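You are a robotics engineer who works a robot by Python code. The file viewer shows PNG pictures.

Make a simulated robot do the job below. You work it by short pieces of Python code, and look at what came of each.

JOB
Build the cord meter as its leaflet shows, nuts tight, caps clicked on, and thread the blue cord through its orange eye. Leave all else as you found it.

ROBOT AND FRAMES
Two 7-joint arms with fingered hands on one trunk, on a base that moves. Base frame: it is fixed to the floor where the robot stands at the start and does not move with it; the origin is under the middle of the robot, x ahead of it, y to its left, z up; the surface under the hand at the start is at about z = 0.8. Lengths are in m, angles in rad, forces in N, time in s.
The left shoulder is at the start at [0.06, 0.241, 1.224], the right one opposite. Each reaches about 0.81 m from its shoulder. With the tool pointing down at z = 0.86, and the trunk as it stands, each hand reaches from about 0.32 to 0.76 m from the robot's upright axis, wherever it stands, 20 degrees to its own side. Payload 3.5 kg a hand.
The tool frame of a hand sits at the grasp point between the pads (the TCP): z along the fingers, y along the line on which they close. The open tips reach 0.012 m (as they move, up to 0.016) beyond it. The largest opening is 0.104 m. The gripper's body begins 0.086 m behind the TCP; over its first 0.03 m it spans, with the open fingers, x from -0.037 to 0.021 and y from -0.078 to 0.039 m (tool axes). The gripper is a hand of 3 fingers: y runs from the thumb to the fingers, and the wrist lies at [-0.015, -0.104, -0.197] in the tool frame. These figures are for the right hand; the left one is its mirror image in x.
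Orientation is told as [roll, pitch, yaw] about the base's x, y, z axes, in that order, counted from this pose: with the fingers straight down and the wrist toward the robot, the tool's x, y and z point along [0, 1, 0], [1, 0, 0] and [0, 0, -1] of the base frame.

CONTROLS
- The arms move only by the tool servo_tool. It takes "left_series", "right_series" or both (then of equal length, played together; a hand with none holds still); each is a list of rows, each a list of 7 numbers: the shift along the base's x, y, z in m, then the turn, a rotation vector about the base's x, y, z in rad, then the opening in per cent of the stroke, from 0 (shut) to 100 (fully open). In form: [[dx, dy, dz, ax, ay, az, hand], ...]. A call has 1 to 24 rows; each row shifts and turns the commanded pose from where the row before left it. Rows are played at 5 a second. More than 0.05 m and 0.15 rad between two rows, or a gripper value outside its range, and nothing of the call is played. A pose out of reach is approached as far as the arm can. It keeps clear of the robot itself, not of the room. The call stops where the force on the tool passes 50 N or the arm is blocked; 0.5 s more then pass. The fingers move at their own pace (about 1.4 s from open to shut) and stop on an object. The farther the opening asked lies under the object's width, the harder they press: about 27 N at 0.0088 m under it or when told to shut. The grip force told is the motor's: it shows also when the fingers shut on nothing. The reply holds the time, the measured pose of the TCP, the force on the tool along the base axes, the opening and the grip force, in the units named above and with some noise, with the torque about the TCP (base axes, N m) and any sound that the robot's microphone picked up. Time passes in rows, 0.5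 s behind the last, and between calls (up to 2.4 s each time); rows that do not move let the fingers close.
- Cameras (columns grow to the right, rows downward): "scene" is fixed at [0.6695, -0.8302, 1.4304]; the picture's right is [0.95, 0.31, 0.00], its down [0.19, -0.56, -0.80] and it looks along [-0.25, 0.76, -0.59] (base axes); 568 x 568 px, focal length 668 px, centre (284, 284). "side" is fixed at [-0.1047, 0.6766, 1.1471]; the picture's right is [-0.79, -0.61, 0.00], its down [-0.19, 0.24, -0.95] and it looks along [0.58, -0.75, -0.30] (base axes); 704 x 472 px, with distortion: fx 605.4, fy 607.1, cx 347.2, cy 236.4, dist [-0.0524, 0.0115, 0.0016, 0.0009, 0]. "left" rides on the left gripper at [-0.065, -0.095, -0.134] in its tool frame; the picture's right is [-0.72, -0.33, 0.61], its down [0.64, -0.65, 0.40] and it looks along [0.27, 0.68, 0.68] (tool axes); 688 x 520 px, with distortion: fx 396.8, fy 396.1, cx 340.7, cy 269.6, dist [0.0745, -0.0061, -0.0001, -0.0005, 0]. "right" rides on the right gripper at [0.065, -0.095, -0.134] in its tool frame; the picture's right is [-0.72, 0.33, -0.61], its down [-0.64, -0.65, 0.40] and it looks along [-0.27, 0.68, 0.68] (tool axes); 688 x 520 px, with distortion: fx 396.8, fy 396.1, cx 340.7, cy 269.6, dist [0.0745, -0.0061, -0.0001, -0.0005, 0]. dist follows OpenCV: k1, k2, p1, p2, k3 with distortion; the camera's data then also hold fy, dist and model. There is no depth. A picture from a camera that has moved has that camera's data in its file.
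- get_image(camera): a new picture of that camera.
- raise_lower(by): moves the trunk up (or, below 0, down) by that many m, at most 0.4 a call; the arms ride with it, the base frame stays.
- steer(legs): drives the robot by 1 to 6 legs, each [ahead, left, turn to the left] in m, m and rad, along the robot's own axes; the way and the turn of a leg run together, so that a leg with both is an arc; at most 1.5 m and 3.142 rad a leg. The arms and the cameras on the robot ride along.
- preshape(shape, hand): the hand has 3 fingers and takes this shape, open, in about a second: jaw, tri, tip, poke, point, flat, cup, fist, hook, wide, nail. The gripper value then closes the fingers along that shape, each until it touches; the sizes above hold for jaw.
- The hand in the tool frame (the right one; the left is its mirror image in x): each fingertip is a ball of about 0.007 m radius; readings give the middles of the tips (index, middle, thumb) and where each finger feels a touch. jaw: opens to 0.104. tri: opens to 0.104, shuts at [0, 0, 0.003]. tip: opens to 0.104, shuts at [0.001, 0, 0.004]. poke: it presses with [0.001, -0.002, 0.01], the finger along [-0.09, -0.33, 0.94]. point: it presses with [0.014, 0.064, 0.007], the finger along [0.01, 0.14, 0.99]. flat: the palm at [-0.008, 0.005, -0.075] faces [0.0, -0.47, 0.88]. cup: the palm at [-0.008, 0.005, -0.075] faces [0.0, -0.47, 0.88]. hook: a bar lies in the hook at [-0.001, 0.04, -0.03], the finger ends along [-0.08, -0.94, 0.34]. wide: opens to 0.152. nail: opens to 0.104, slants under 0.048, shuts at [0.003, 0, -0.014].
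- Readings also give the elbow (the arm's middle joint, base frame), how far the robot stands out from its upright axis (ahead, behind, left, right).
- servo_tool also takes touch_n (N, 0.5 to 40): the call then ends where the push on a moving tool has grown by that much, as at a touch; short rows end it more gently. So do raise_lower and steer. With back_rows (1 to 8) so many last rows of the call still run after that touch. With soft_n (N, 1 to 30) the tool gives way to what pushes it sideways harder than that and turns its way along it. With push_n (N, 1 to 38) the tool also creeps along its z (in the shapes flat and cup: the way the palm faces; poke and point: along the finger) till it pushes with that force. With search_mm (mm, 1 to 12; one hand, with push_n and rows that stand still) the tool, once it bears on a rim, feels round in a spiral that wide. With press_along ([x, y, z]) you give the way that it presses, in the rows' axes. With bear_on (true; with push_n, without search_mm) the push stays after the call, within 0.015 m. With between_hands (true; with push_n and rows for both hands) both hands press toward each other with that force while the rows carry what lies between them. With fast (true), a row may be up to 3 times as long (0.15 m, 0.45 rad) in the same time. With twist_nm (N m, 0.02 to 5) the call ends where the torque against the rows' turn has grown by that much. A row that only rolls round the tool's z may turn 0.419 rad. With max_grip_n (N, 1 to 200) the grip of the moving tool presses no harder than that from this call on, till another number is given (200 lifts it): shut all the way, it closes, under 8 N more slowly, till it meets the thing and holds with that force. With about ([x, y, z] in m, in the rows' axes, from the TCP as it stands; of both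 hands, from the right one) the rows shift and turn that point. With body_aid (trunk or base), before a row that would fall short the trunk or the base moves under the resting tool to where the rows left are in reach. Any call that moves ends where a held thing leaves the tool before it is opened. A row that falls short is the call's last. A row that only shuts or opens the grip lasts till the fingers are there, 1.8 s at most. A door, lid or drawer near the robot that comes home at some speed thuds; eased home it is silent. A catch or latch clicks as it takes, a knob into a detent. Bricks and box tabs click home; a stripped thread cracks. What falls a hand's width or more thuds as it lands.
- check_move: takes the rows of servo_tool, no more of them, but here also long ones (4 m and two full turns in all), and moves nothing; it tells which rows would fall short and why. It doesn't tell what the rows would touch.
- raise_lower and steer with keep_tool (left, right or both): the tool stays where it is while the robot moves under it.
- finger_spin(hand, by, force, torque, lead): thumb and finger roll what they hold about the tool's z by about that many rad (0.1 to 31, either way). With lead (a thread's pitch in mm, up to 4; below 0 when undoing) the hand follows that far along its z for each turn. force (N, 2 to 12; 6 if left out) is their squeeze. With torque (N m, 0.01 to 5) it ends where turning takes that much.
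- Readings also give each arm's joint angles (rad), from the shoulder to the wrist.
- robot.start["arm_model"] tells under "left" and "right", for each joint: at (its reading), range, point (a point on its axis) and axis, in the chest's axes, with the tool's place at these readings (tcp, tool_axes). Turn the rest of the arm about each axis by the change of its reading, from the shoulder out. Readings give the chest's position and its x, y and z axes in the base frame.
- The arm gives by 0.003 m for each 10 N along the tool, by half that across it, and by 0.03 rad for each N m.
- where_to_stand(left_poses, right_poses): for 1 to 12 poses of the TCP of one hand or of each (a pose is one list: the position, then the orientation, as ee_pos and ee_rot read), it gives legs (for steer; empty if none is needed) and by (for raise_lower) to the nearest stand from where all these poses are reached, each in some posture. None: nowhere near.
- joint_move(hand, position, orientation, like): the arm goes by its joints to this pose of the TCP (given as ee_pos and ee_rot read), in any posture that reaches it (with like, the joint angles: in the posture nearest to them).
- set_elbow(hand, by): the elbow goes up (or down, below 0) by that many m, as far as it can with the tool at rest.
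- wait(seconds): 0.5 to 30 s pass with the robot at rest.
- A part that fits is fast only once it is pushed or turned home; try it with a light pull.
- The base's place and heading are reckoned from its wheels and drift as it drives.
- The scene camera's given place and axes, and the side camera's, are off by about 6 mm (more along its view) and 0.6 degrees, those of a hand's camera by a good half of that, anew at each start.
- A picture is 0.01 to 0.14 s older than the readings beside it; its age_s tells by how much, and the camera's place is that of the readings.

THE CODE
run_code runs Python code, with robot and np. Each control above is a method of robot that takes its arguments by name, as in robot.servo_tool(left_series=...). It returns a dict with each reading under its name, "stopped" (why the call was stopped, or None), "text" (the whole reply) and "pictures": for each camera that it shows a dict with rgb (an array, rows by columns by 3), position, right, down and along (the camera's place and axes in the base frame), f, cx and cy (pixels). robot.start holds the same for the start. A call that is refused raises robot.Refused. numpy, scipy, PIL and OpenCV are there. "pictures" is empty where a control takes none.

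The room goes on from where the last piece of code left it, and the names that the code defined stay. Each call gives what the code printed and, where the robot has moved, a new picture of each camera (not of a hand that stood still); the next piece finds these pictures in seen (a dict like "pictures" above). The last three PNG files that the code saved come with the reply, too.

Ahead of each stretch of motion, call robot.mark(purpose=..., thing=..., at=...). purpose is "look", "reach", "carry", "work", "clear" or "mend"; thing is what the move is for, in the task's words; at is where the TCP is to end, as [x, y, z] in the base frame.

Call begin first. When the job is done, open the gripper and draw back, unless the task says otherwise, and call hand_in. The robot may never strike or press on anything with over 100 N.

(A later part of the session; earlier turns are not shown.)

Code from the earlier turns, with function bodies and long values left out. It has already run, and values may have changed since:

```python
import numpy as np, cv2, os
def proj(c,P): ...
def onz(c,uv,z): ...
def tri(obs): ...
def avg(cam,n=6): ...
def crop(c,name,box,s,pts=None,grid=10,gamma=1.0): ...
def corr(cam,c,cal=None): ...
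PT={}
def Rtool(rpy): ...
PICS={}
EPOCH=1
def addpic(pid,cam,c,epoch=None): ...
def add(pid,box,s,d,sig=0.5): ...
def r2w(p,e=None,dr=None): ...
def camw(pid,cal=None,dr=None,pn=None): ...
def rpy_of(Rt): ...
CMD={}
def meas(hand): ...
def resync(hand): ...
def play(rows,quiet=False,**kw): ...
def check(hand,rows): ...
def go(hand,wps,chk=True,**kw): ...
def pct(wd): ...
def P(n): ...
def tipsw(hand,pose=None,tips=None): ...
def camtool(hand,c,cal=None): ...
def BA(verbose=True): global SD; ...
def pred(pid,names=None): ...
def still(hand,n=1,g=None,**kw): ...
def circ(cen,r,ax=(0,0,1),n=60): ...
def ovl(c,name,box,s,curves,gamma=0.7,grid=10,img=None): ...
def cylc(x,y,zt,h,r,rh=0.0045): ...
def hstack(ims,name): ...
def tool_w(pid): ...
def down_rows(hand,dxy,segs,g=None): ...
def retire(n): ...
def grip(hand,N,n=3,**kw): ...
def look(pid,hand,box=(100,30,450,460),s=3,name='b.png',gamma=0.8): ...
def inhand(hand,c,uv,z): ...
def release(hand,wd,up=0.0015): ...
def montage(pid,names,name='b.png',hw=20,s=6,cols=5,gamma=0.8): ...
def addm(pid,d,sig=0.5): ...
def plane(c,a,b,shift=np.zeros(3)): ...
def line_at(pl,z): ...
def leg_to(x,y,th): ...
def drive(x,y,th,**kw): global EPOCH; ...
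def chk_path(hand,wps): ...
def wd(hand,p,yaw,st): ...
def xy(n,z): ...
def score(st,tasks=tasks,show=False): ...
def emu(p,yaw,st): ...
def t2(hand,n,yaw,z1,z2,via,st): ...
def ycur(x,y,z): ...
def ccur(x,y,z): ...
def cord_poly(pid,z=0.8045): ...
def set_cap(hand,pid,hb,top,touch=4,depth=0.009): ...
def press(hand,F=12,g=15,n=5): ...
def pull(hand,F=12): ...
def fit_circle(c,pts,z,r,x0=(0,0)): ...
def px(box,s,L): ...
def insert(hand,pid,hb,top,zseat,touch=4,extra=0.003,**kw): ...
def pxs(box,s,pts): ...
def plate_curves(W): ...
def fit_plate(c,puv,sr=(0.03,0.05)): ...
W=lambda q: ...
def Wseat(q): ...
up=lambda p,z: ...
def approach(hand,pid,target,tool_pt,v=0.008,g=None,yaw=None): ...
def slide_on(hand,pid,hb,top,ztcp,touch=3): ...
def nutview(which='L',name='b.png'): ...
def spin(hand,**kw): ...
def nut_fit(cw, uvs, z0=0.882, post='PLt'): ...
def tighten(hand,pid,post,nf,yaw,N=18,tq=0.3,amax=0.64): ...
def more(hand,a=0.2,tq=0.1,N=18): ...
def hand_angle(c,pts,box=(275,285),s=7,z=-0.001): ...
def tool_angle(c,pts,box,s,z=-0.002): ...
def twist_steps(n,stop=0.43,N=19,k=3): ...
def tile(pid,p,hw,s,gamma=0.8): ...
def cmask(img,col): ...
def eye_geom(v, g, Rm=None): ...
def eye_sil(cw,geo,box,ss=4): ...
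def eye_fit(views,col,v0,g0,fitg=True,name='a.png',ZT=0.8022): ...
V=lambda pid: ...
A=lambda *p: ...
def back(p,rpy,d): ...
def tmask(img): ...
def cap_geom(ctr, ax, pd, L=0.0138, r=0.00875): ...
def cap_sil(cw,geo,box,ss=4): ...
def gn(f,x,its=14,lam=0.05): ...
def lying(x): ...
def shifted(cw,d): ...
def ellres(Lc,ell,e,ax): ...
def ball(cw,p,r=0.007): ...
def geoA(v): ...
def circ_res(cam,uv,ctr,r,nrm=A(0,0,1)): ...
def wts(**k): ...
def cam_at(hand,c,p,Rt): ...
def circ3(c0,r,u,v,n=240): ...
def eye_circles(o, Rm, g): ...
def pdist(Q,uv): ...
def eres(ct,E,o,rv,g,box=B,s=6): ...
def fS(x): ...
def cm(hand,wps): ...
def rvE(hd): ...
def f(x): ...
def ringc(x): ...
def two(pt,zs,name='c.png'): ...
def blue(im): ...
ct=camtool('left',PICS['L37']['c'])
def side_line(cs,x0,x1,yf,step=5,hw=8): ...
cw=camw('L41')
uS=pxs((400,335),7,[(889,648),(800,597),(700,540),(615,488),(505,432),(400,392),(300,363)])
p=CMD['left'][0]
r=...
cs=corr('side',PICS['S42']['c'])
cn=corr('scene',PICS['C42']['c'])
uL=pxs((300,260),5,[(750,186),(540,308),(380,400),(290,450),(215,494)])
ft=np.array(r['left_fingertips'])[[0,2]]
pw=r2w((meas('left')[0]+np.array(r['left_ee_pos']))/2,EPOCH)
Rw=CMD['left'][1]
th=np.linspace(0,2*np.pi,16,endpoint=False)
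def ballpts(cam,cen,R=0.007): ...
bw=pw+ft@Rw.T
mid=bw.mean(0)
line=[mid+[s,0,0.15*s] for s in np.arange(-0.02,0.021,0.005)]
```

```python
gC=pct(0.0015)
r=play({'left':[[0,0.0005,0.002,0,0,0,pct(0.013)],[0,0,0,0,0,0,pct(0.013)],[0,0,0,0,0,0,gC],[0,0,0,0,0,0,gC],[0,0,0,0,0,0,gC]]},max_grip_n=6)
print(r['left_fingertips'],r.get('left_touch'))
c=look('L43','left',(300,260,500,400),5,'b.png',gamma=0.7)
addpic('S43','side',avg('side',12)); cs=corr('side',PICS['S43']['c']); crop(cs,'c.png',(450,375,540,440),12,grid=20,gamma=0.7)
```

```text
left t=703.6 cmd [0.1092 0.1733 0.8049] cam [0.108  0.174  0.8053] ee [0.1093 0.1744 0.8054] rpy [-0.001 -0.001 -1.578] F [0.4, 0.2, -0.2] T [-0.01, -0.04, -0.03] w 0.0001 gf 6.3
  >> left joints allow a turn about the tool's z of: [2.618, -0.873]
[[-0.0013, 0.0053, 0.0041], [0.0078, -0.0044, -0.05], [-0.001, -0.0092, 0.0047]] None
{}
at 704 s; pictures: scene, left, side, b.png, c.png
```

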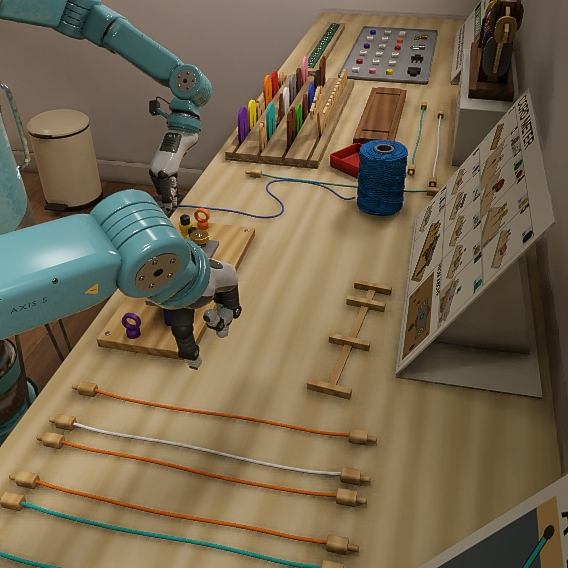

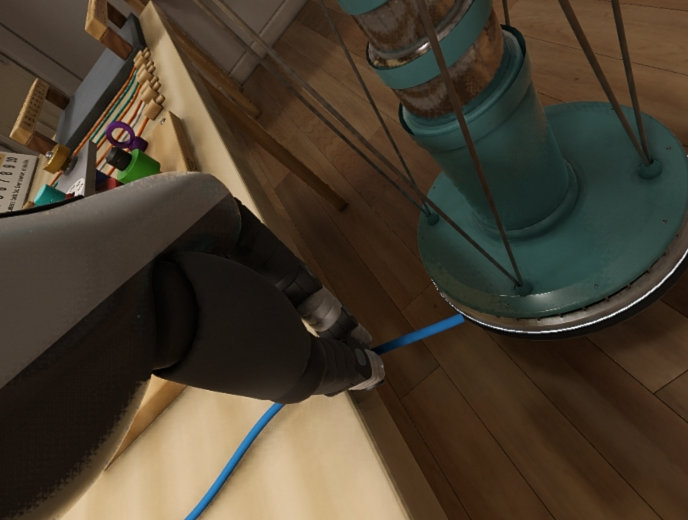

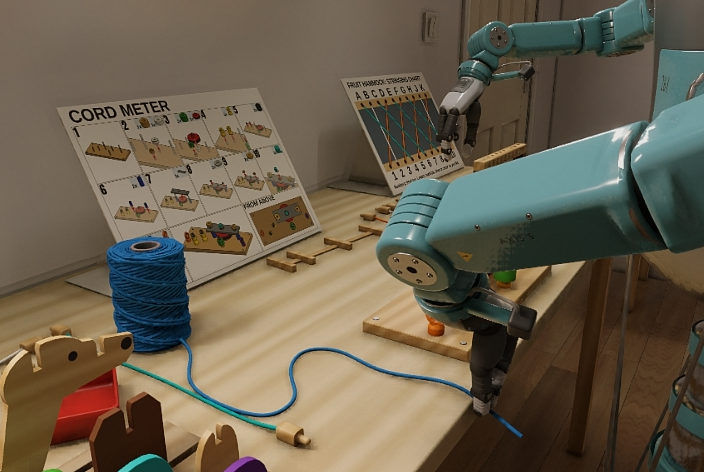

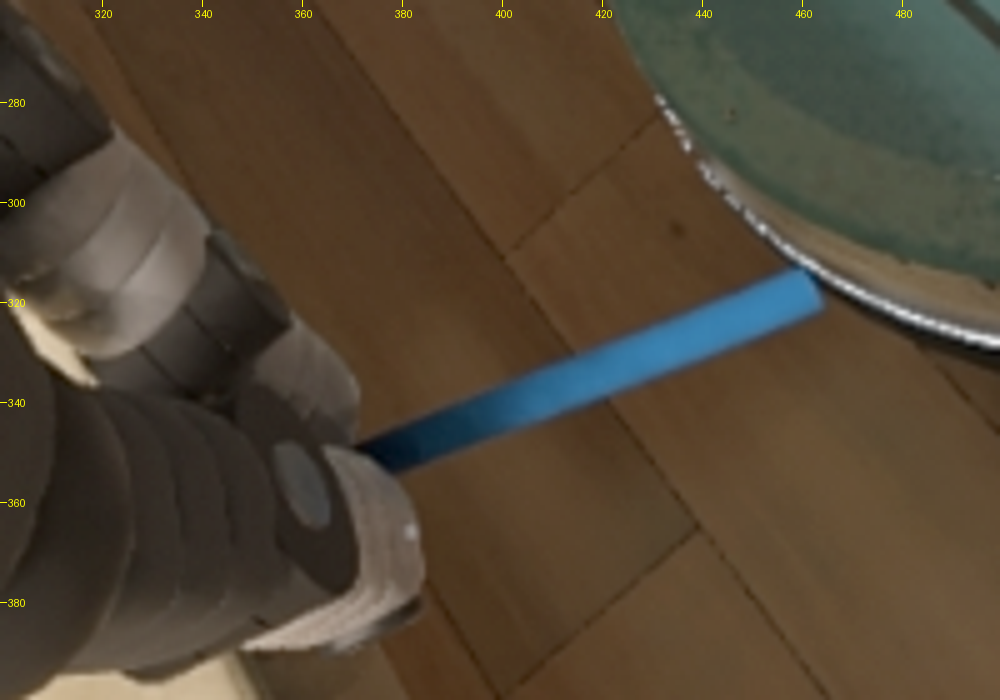

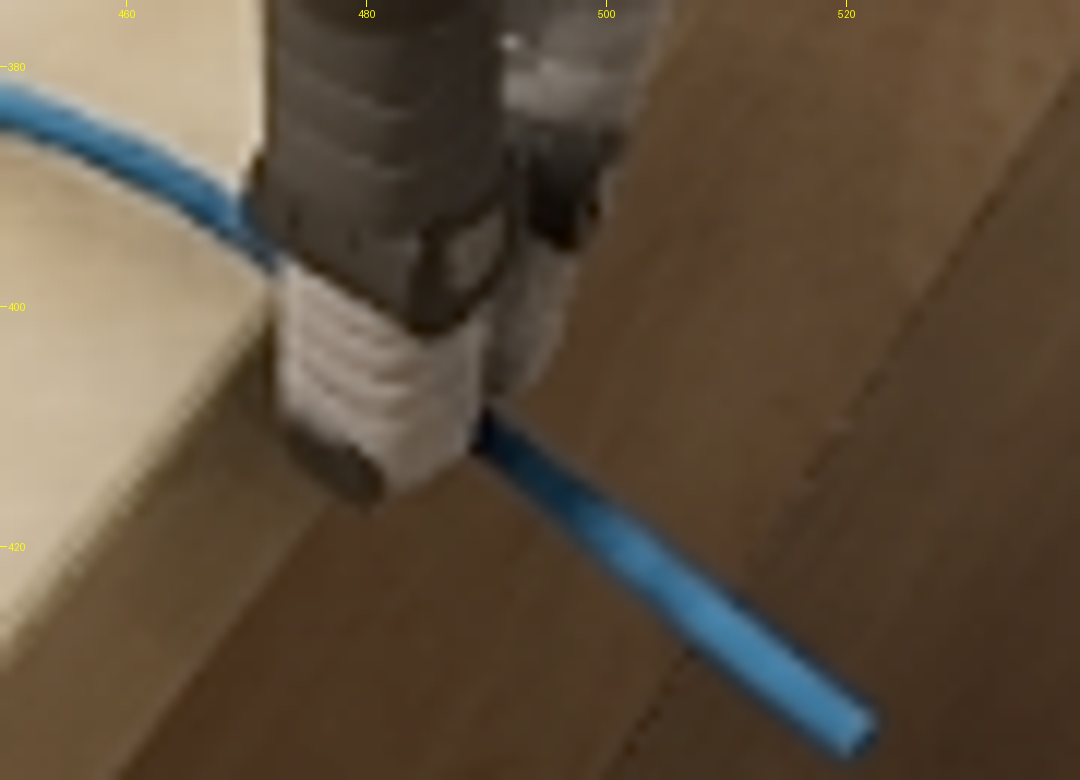

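```python
robot.mark(purpose='carry',thing='blue cord',at=[0.2125,0.113,0.848])
r=play({'left':[[0,0,0.003,0,0,0,gC],[0,0,0.006,0,0,0,gC],[0.001,0,0.008,0,0,0,gC],[0.002,0.0005,0.008,0,0,0,gC],[0.002,0.0005,0.005,0,0,0,gC]]},max_grip_n=6)
print(r['left_fingertips'],r.get('left_touch'))
c=look('L44','left',(300,260,500,400),5,'b.png',gamma=0.7)
addpic('S44','side',avg('side',12)); cs=corr('side',PICS['S44']['c']); crop(cs,'c.png',(370,330,550,440),6,grid=20,gamma=0.7)
addpic('C44','scene',avg('scene',12)); cn=corr('scene',PICS['C44']['c']); crop(cn,'a.png',(130,165,240,230),10,grid=10,gamma=0.7)
```

```text
left t=705.1 cmd [0.1142 0.1743 0.8349] cam [0.1138 0.1739 0.8353] ee [0.1147 0.1755 0.8354] rpy [-0.001 -0.001 -1.577] F [-0.2, -0.2, 0.3] T [-0.02, 0.04, 0.01] w 0.0001 gf 6.1
  >> left joints allow a turn about the tool's z of: [2.618, -1.047]
[[-0.0025, 0.0061, 0.0049], [0.0086, -0.0024, -0.0577], [0.0001, -0.0079, 0.0046]] None
{}
at 705 s; pictures: scene, left, side, b.png, c.png, a.png
```

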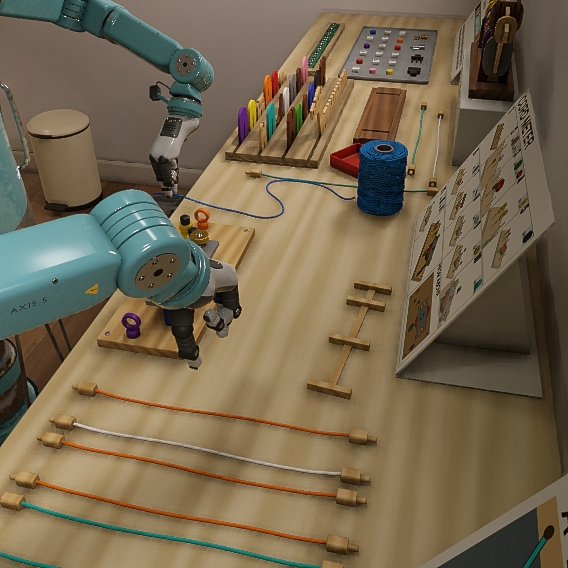

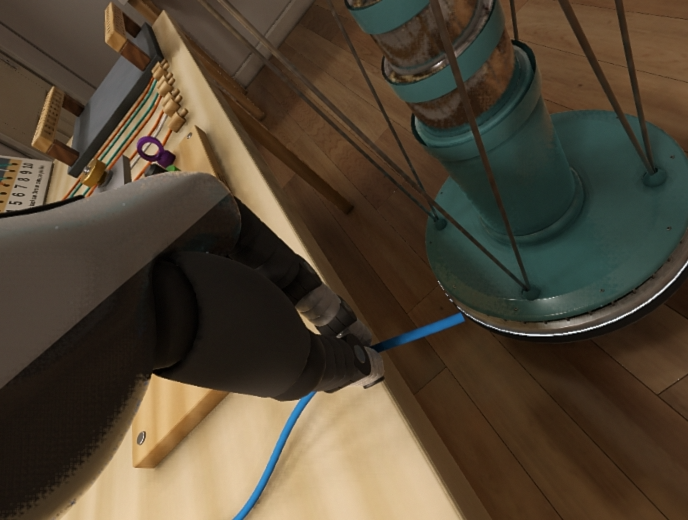

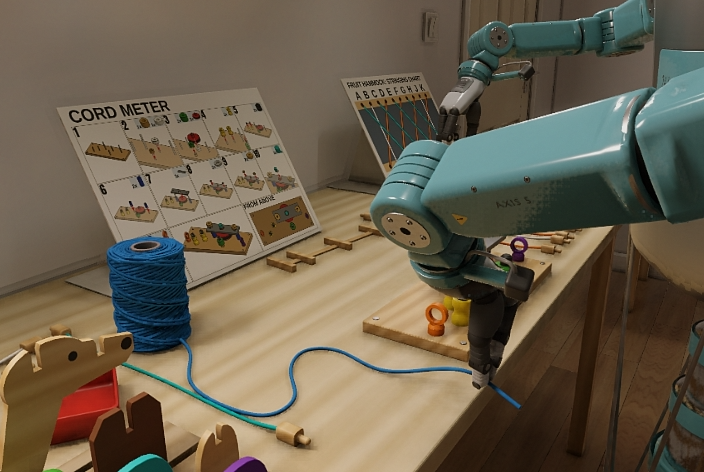

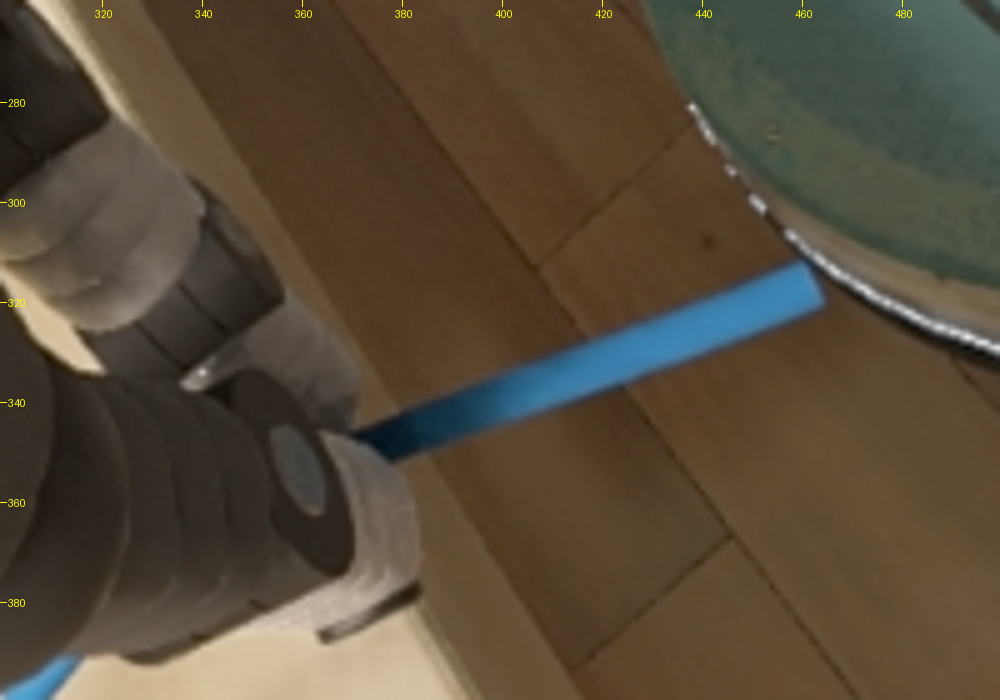

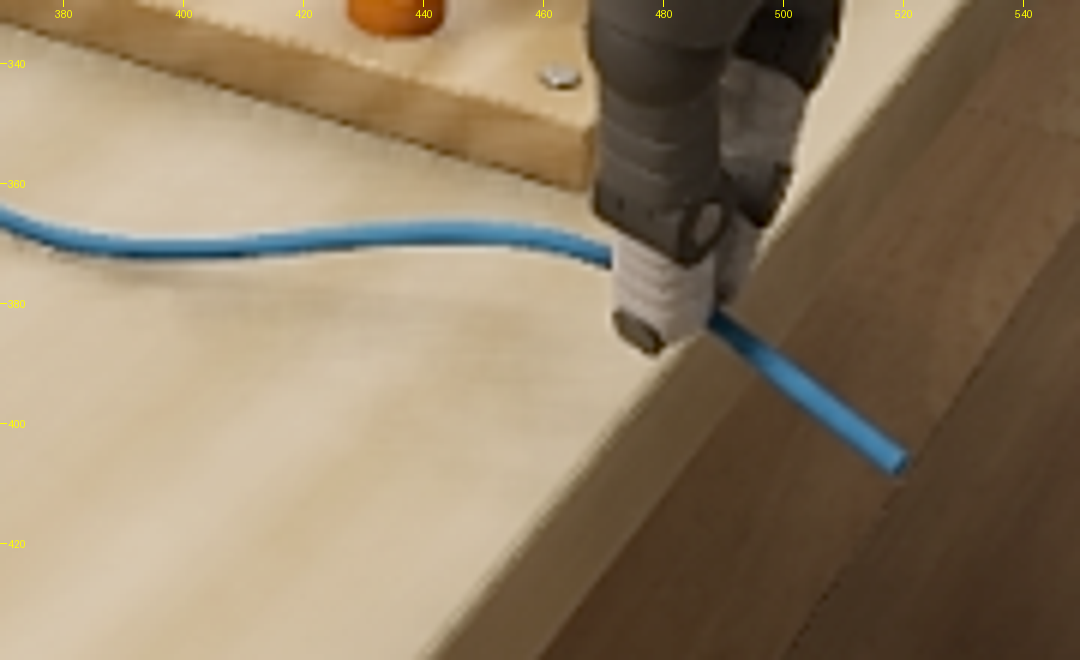

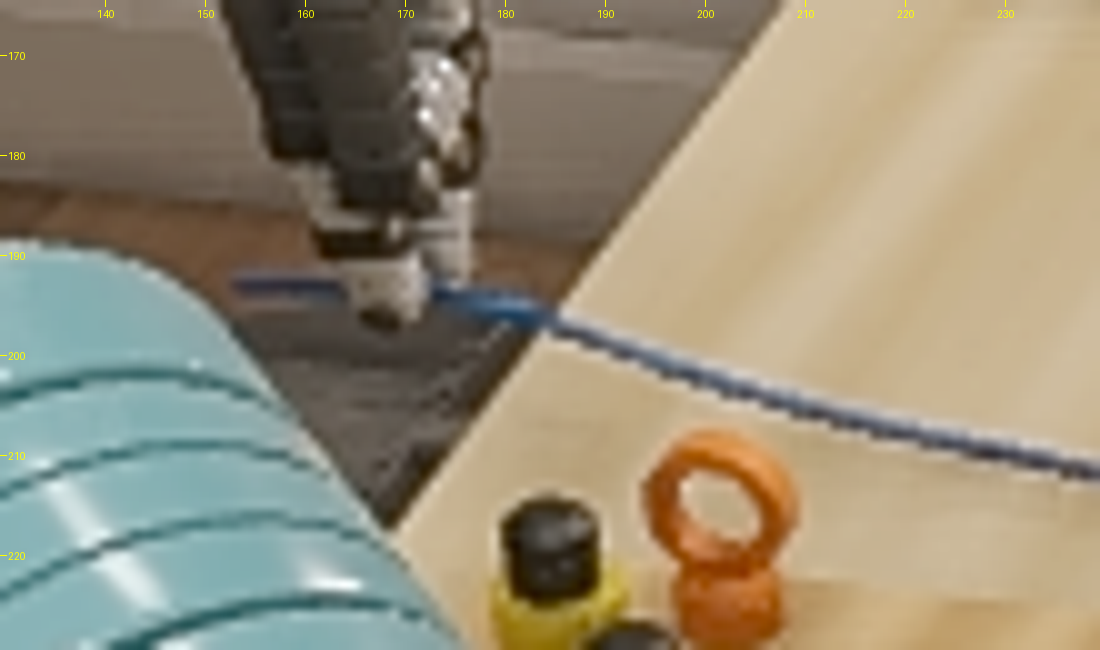

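```python
pw=r2w((meas('left')[0]+np.array(r['left_ee_pos']))/2,EPOCH); Rw=CMD['left'][1]
cl=cam_at('left',PICS['L44']['c'],pw,Rw)
e,res=tri([(cl,pxs((300,260),5,[(815,282)])[0]),(cs,pxs((370,330),6,[(902,466)])[0]),(cn,pxs((130,165),10,[(234,286)])[0])]); print(e,res)
tipT=Rw.T@(e-pw); print('tip in tool',tipT)
base=A(0,-0.001,0.0035); dirT=(tipT-base)/np.linalg.norm(tipT-base); print(dirT,np.linalg.norm(tipT-base))
# the eye as it stands
ringW=PT['SOt']+[0,0,0.0236-0.0068]; print('ring',ringW)
cs0=corr('side',PICS['S44']['c']); u=proj(cs0,[ringW])[0]
nE=A(np.cos(1.655),np.sin(1.655),0); uE=A(np.cos(0.084),np.sin(0.084),0); zE=A(0,0,1)
crop(cs0,'c.png',(u[0]-25,u[1]-25,u[0]+25,u[1]+25),14,grid=10,pts=np.r_[proj(cs0,circ3(ringW+nE*0.0036,0.0087,uE,zE,24)),proj(cs0,circ3(ringW-nE*0.0036,0.0087,uE,zE,24))])
```

```text
[0.0696 0.1818 0.8177] [array([ 1.8, -0.7]), array([ 0. , -0.6]), array([0.3, 0.2])]
tip in tool [-0.0443 -0.0087  0.0177]
[-0.9399 -0.1626  0.3003] 0.047132870203617
ring [0.2133 0.0943 0.8415]
at 705 s; pictures: c.png
```

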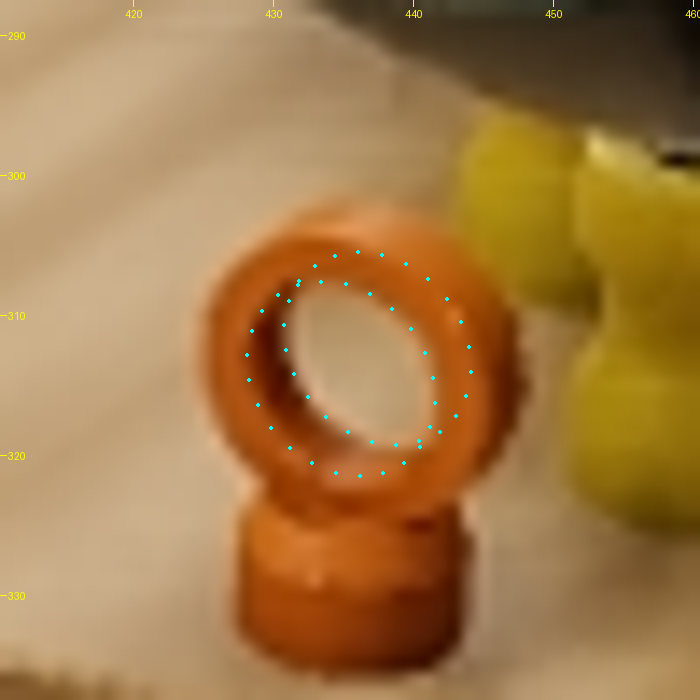

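```python
oT=[-0.27,0,0.30]; Rn=Rtool(oT); print('cord direction',Rn@dirT)
w2r=lambda q:np.array(q)+(P('SOt')-PT['SOt'])
pre=w2r(ringW+nE*0.017+[0,0,0.0015])-Rn@tipT; fin=pre-nE*0.049; print(pre,fin)
wps=[([0.135,0.192,0.845],[-0.08,0,-1.1],None),([0.178,0.192,0.85],[-0.2,0,-0.3],None),(pre,oT,None)]
print(cm('left',[(w[0],w[1]) for w in wps]+[(fin,oT)]))
r=go('left',wps,v=0.014,w=0.11,blend=0.02,max_grip_n=6)
print(r['left_fingertips'],r.get('left_touch'))
c=look('L45','left',(0,0,688,520),2,'a.png')
addpic('S45','side',avg('side',12)); cs=corr('side',PICS['S45']['c']); crop(cs,'c.png',(330,280,480,390),8,grid=20,gamma=0.7)
addpic('C45','scene',avg('scene',12)); cn=corr('scene',PICS['C45']['c']); crop(cn,'b.png',(170,160,270,240),10,grid=10,gamma=0.7)
```

```text
cord direction [ 0.136  -0.9899 -0.0387]
Traceback (most recent call last):
  File "code14", line 75, in P
    def P(n): return w2r(PT[n])
                     ~~~^^^^^^^
  File "code239", line 2, in <lambda>
    w2r=lambda q:np.array(q)+(P('SOt')-PT['SOt'])
                              ~^^^^^^^
  File "code14", line 75, in P
    def P(n): return w2r(PT[n])
                     ~~~^^^^^^^
  File "code239", line 2, in <lambda>
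    w2r=lambda q:np.array(q)+(P('SOt')-PT['SOt'])
                              ~^^^^^^^
RecursionError: maximum recursion depth exceeded
at 705 s; pictures: none, as the robot has not moved
```

```python
def w2r(q,epoch=None):
    q=np.array(q,float); e=EPOCH if epoch is None else epoch; x=q.copy()
    for i in range(4): x=x+(q-r2w(x,e))
    return x
print(P('SOt'),PT['SOt'])
pre=w2r(ringW+nE*0.017+[0,0,0.0015])-Rn@tipT; fin=pre-nE*0.049; print(pre,fin)
wps=[([0.135,0.192,0.845],[-0.08,0,-1.1],None),([0.178,0.192,0.85],[-0.2,0,-0.3],None),(pre,oT,None)]
t=cm('left',[(w[0],w[1]) for w in wps]+[(fin,oT)]); print(t); assert t.startswith('every')
r=go('left',wps,v=0.014,w=0.11,blend=0.02,max_grip_n=6)
print(r['left_fingertips'],r.get('left_touch'))
c=look('L45','left',(0,0,688,520),2,'a.png')
addpic('S45','side',avg('side',12)); cs=corr('side',PICS['S45']['c']); crop(cs,'c.png',(330,280,480,390),8,grid=20,gamma=0.7)
addpic('C45','scene',avg('scene',12)); cn=corr('scene',PICS['C45']['c']); crop(cn,'b.png',(170,160,270,240),10,grid=10,gamma=0.7)
```

```text
[0.2137 0.0963 0.8247] [0.2133 0.0943 0.8247]
[0.2066 0.1611 0.8482] [0.2107 0.1123 0.8482]
every row is in reach
left t=709.5 cmd [0.2066 0.1611 0.8482] cam [0.2084 0.1615 0.8458] ee [0.2084 0.163  0.8491] rpy [-0.275  0.     0.302] F [-0.4, 0.0, -0.1] T [0.0, 0.02, -0.03] w 0.0001 gf 6.5
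  >> left joints allow a turn about the tool's z of: [0.349, -2.269]
[[-0.0025, 0.0061, 0.0049], [0.0086, -0.0024, -0.0577], [-0.001, -0.0074, 0.0033]] None
{'SOb': [1028, 665], 'SOt': [1025, 649], 'Y1b': [1295, 659], 'bFL': [838, 431], 'scFL': [891, 435], 'Y1t': [1335, 546], 'bNL': [1032, 928], 'scNL': [1083, 846], 'purple': [437, 568], 'orange': [792, 207]}
at 709 s; pictures: scene, left, side, a.png, c.png, b.png
```

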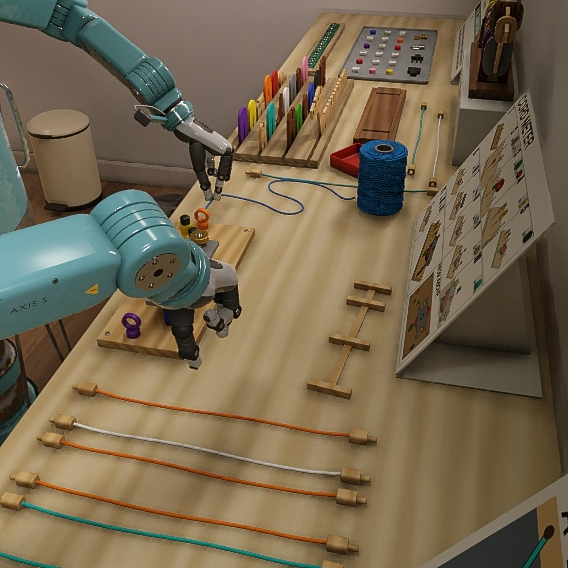

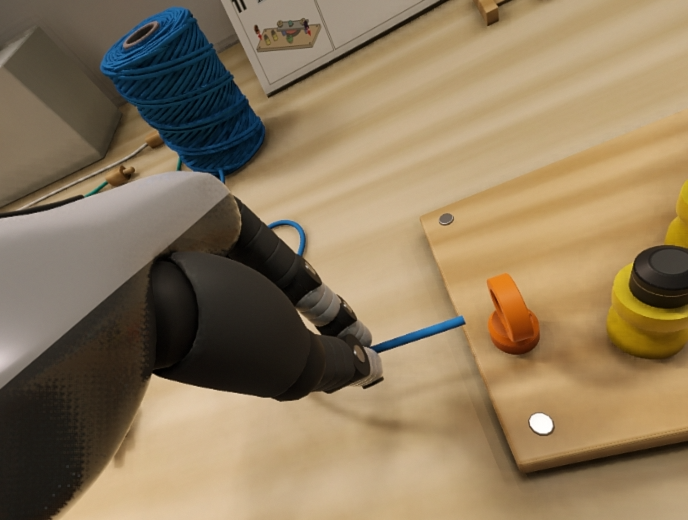

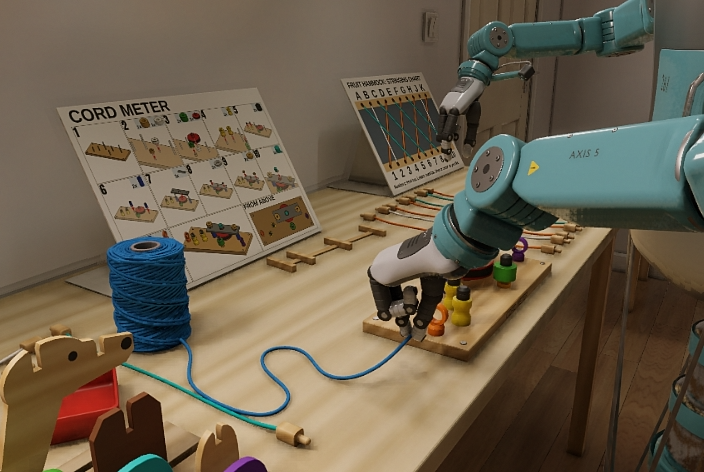

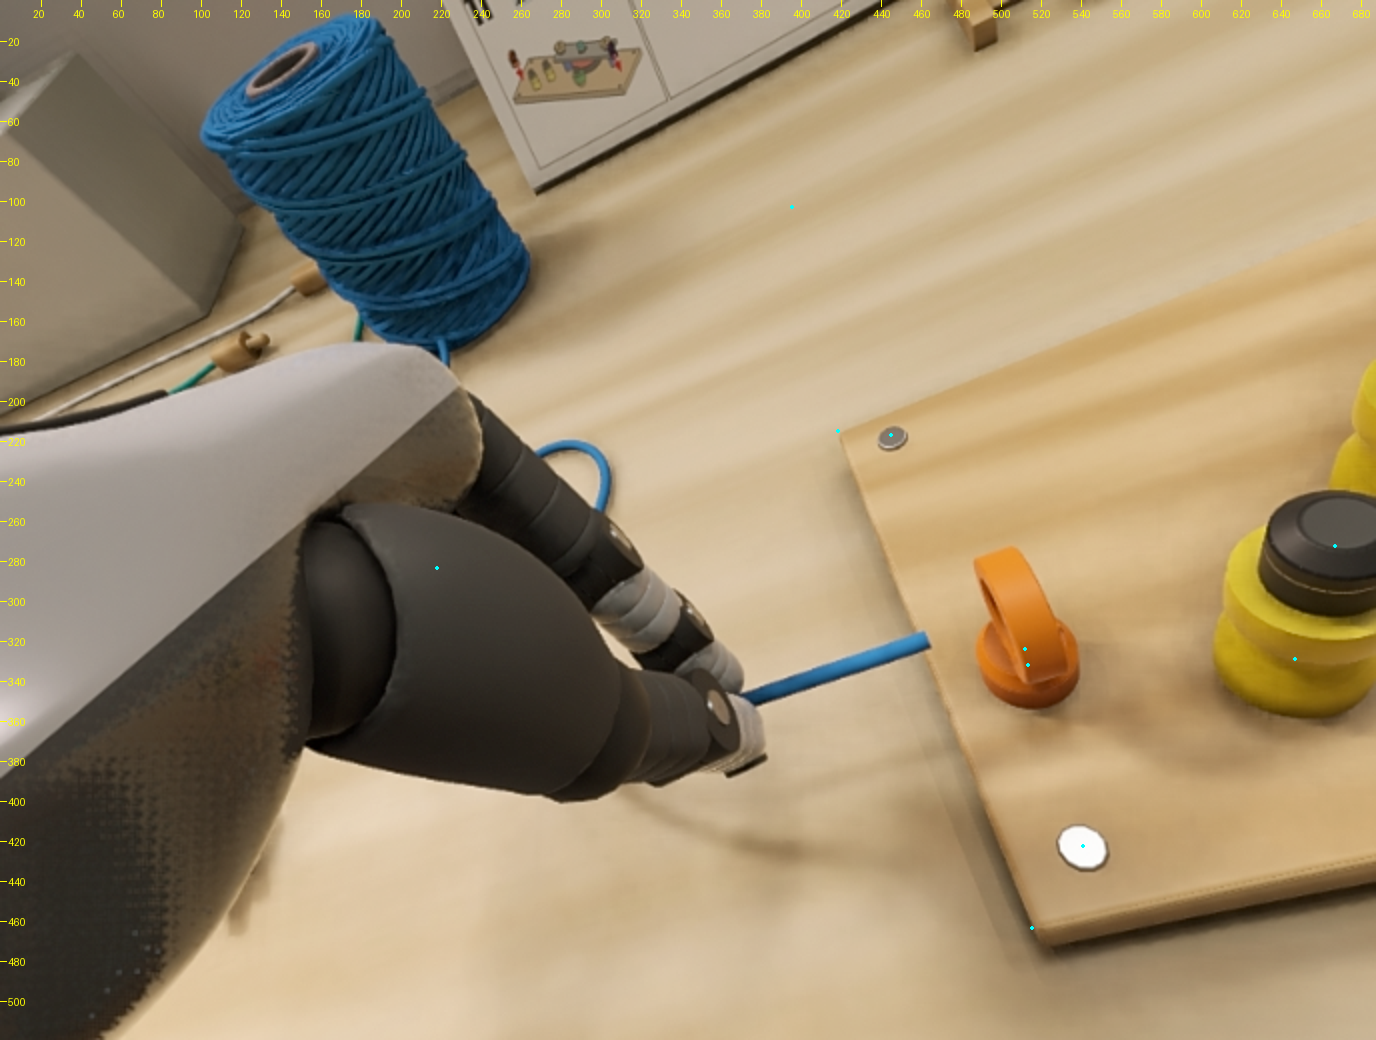

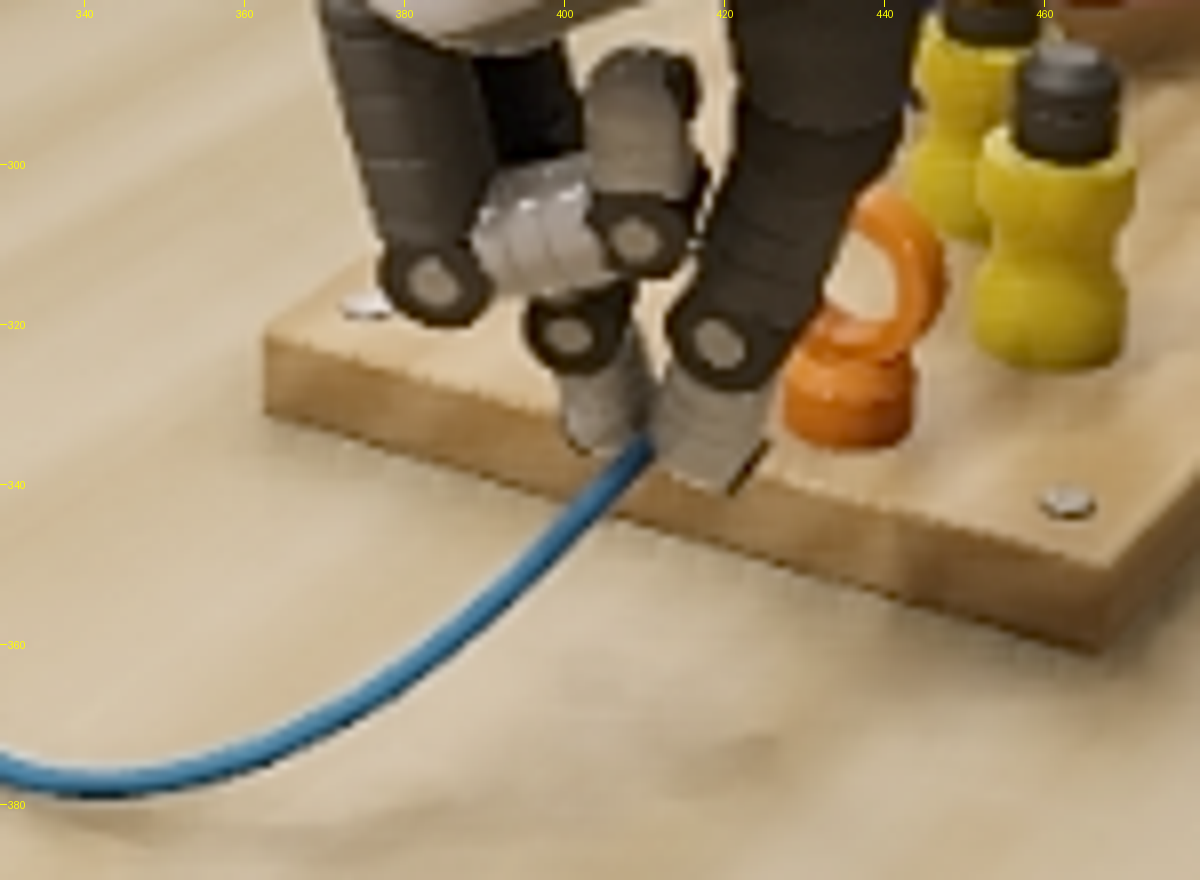

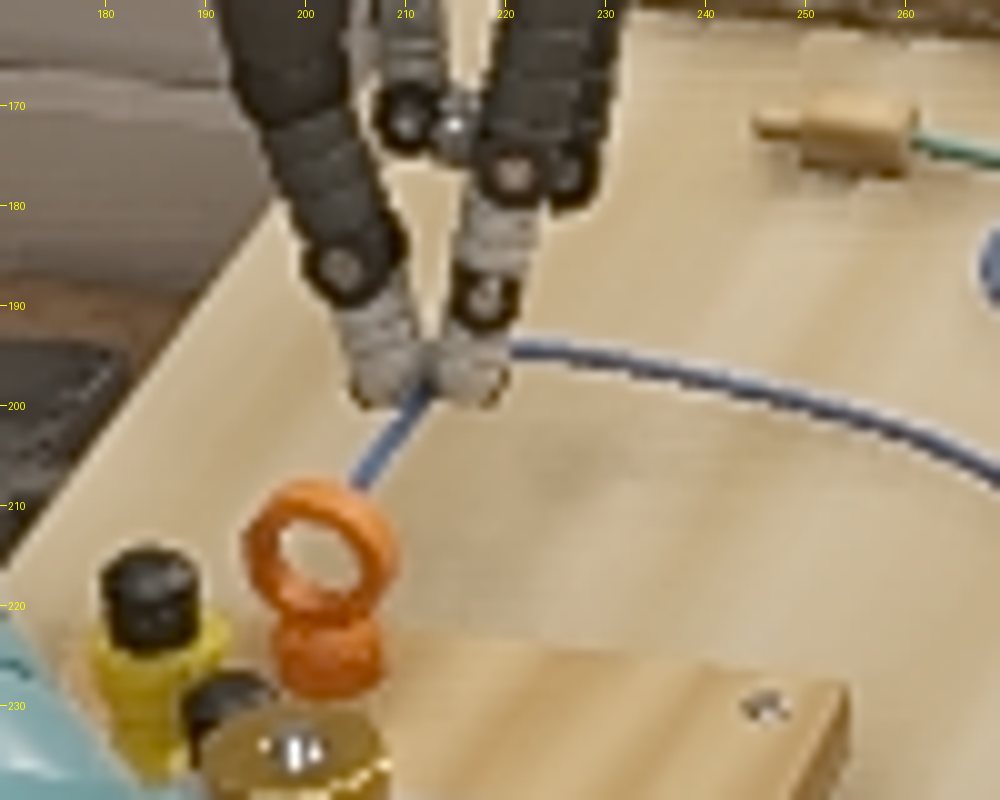

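```python
add('L45',(0,0),2,dict(scFL=(892,437),scNL=(1083,847)),sig=0.5); BA(False); pw,Rw=tool_w('L45'); cw=camw('L45'); print(pw,rpy_of(Rw))
ut=pxs((0,0),2,[(927,638)])[0]; la,lb=pxs((170,160),10,[(425,395),(360,483)]); nl=np.array([-(lb-la)[1],(lb-la)[0]]); nl/=np.linalg.norm(nl)
for z in(0.838,0.841,0.844,0.847):
    q=np.ravel(onz(cw,ut,z)); u=proj(cn,[q])[0]; d=q-ringW
    print(z,'along %.4f side %.4f up %.4f'%(d@nE,d@uE,d[2]),'len %.4f'%np.linalg.norm(q-(pw+Rw@base)),'scene off %.2f'%((u-la)@nl),((u-A(170,160)+.5)*10).round())
print('from the in-hand model',pw+Rw@tipT-ringW, 'grip', (pw+Rw@base-ringW)@np.c_[nE,uE,zE])
```

```text
[0.2078 0.1595 0.8466] [-0.2752  0.0002  0.3022]
0.838 along 0.0181 side 0.0026 up -0.0035 len 0.0466 scene off -3.38 [369. 527.]
0.841 along 0.0182 side 0.0009 up -0.0005 len 0.0462 scene off -1.64 [359. 512.]
0.844 along 0.0182 side -0.0007 up 0.0025 len 0.0460 scene off 0.10 [349. 496.]
0.847 along 0.0183 side -0.0024 up 0.0055 len 0.0462 scene off 1.85 [339. 480.]
from the in-hand model [0.0004 0.0173 0.0001] grip [ 0.0643 -0.0007  0.0017]
at 709 s; pictures: none, as the robot has not moved
```

```python
robot.mark(purpose='work',thing='blue cord',at=[0.2107,0.114,0.843])
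p=CMD['left'][0]
r=go('left',[(p-nE*0.026+uE*0.0005+[0,0,-0.0015],None,None),(p-nE*0.047+uE*0.0015+[0,0,-0.006],None,None)],v=0.005,blend=0.01,max_grip_n=6,touch_n=2)
print(r['left_fingertips'],r.get('left_touch'))
c=look('L46','left',(0,0,688,520),2,'a.png')
addpic('S46','side',avg('side',12)); cs=corr('side',PICS['S46']['c']); crop(cs,'c.png',(330,280,480,390),8,grid=20,gamma=0.7)
addpic('C46','scene',avg('scene',12)); cn=corr('scene',PICS['C46']['c']); crop(cn,'b.png',(170,160,270,240),10,grid=10,gamma=0.7)
```

```text
left t=712.1 cmd [0.212  0.1144 0.8422] cam [0.2114 0.1143 0.8423] ee [0.2131 0.1155 0.8419] rpy [-0.273 -0.001  0.303] F [-0.3, -0.1, 0.1] T [0.02, 0.0, -0.01] w 0.0001 gf 6.3
  >> left joints allow a turn about the tool's z of: [0.524, -2.094]
[[-0.0025, 0.0061, 0.0049], [0.0086, -0.0024, -0.0577], [-0.001, -0.0074, 0.0033]] None
{'SOb': [819, 718], 'SOt': [810, 705], 'Y1b': [1037, 718], 'Y2b': [1153, 554], 'bFL': [691, 480], 'scFL': [735, 486], 'PLb': [1301, 390], 'Y1t': [1020, 626], 'Y2t': [1160, 437], 'bNL': [788, 976], 'scNL': [838, 897], 'purple': [312, 609], 'orange': [674, 254]}
at 712 s; pictures: scene, left, side, a.png, c.png, b.png
```

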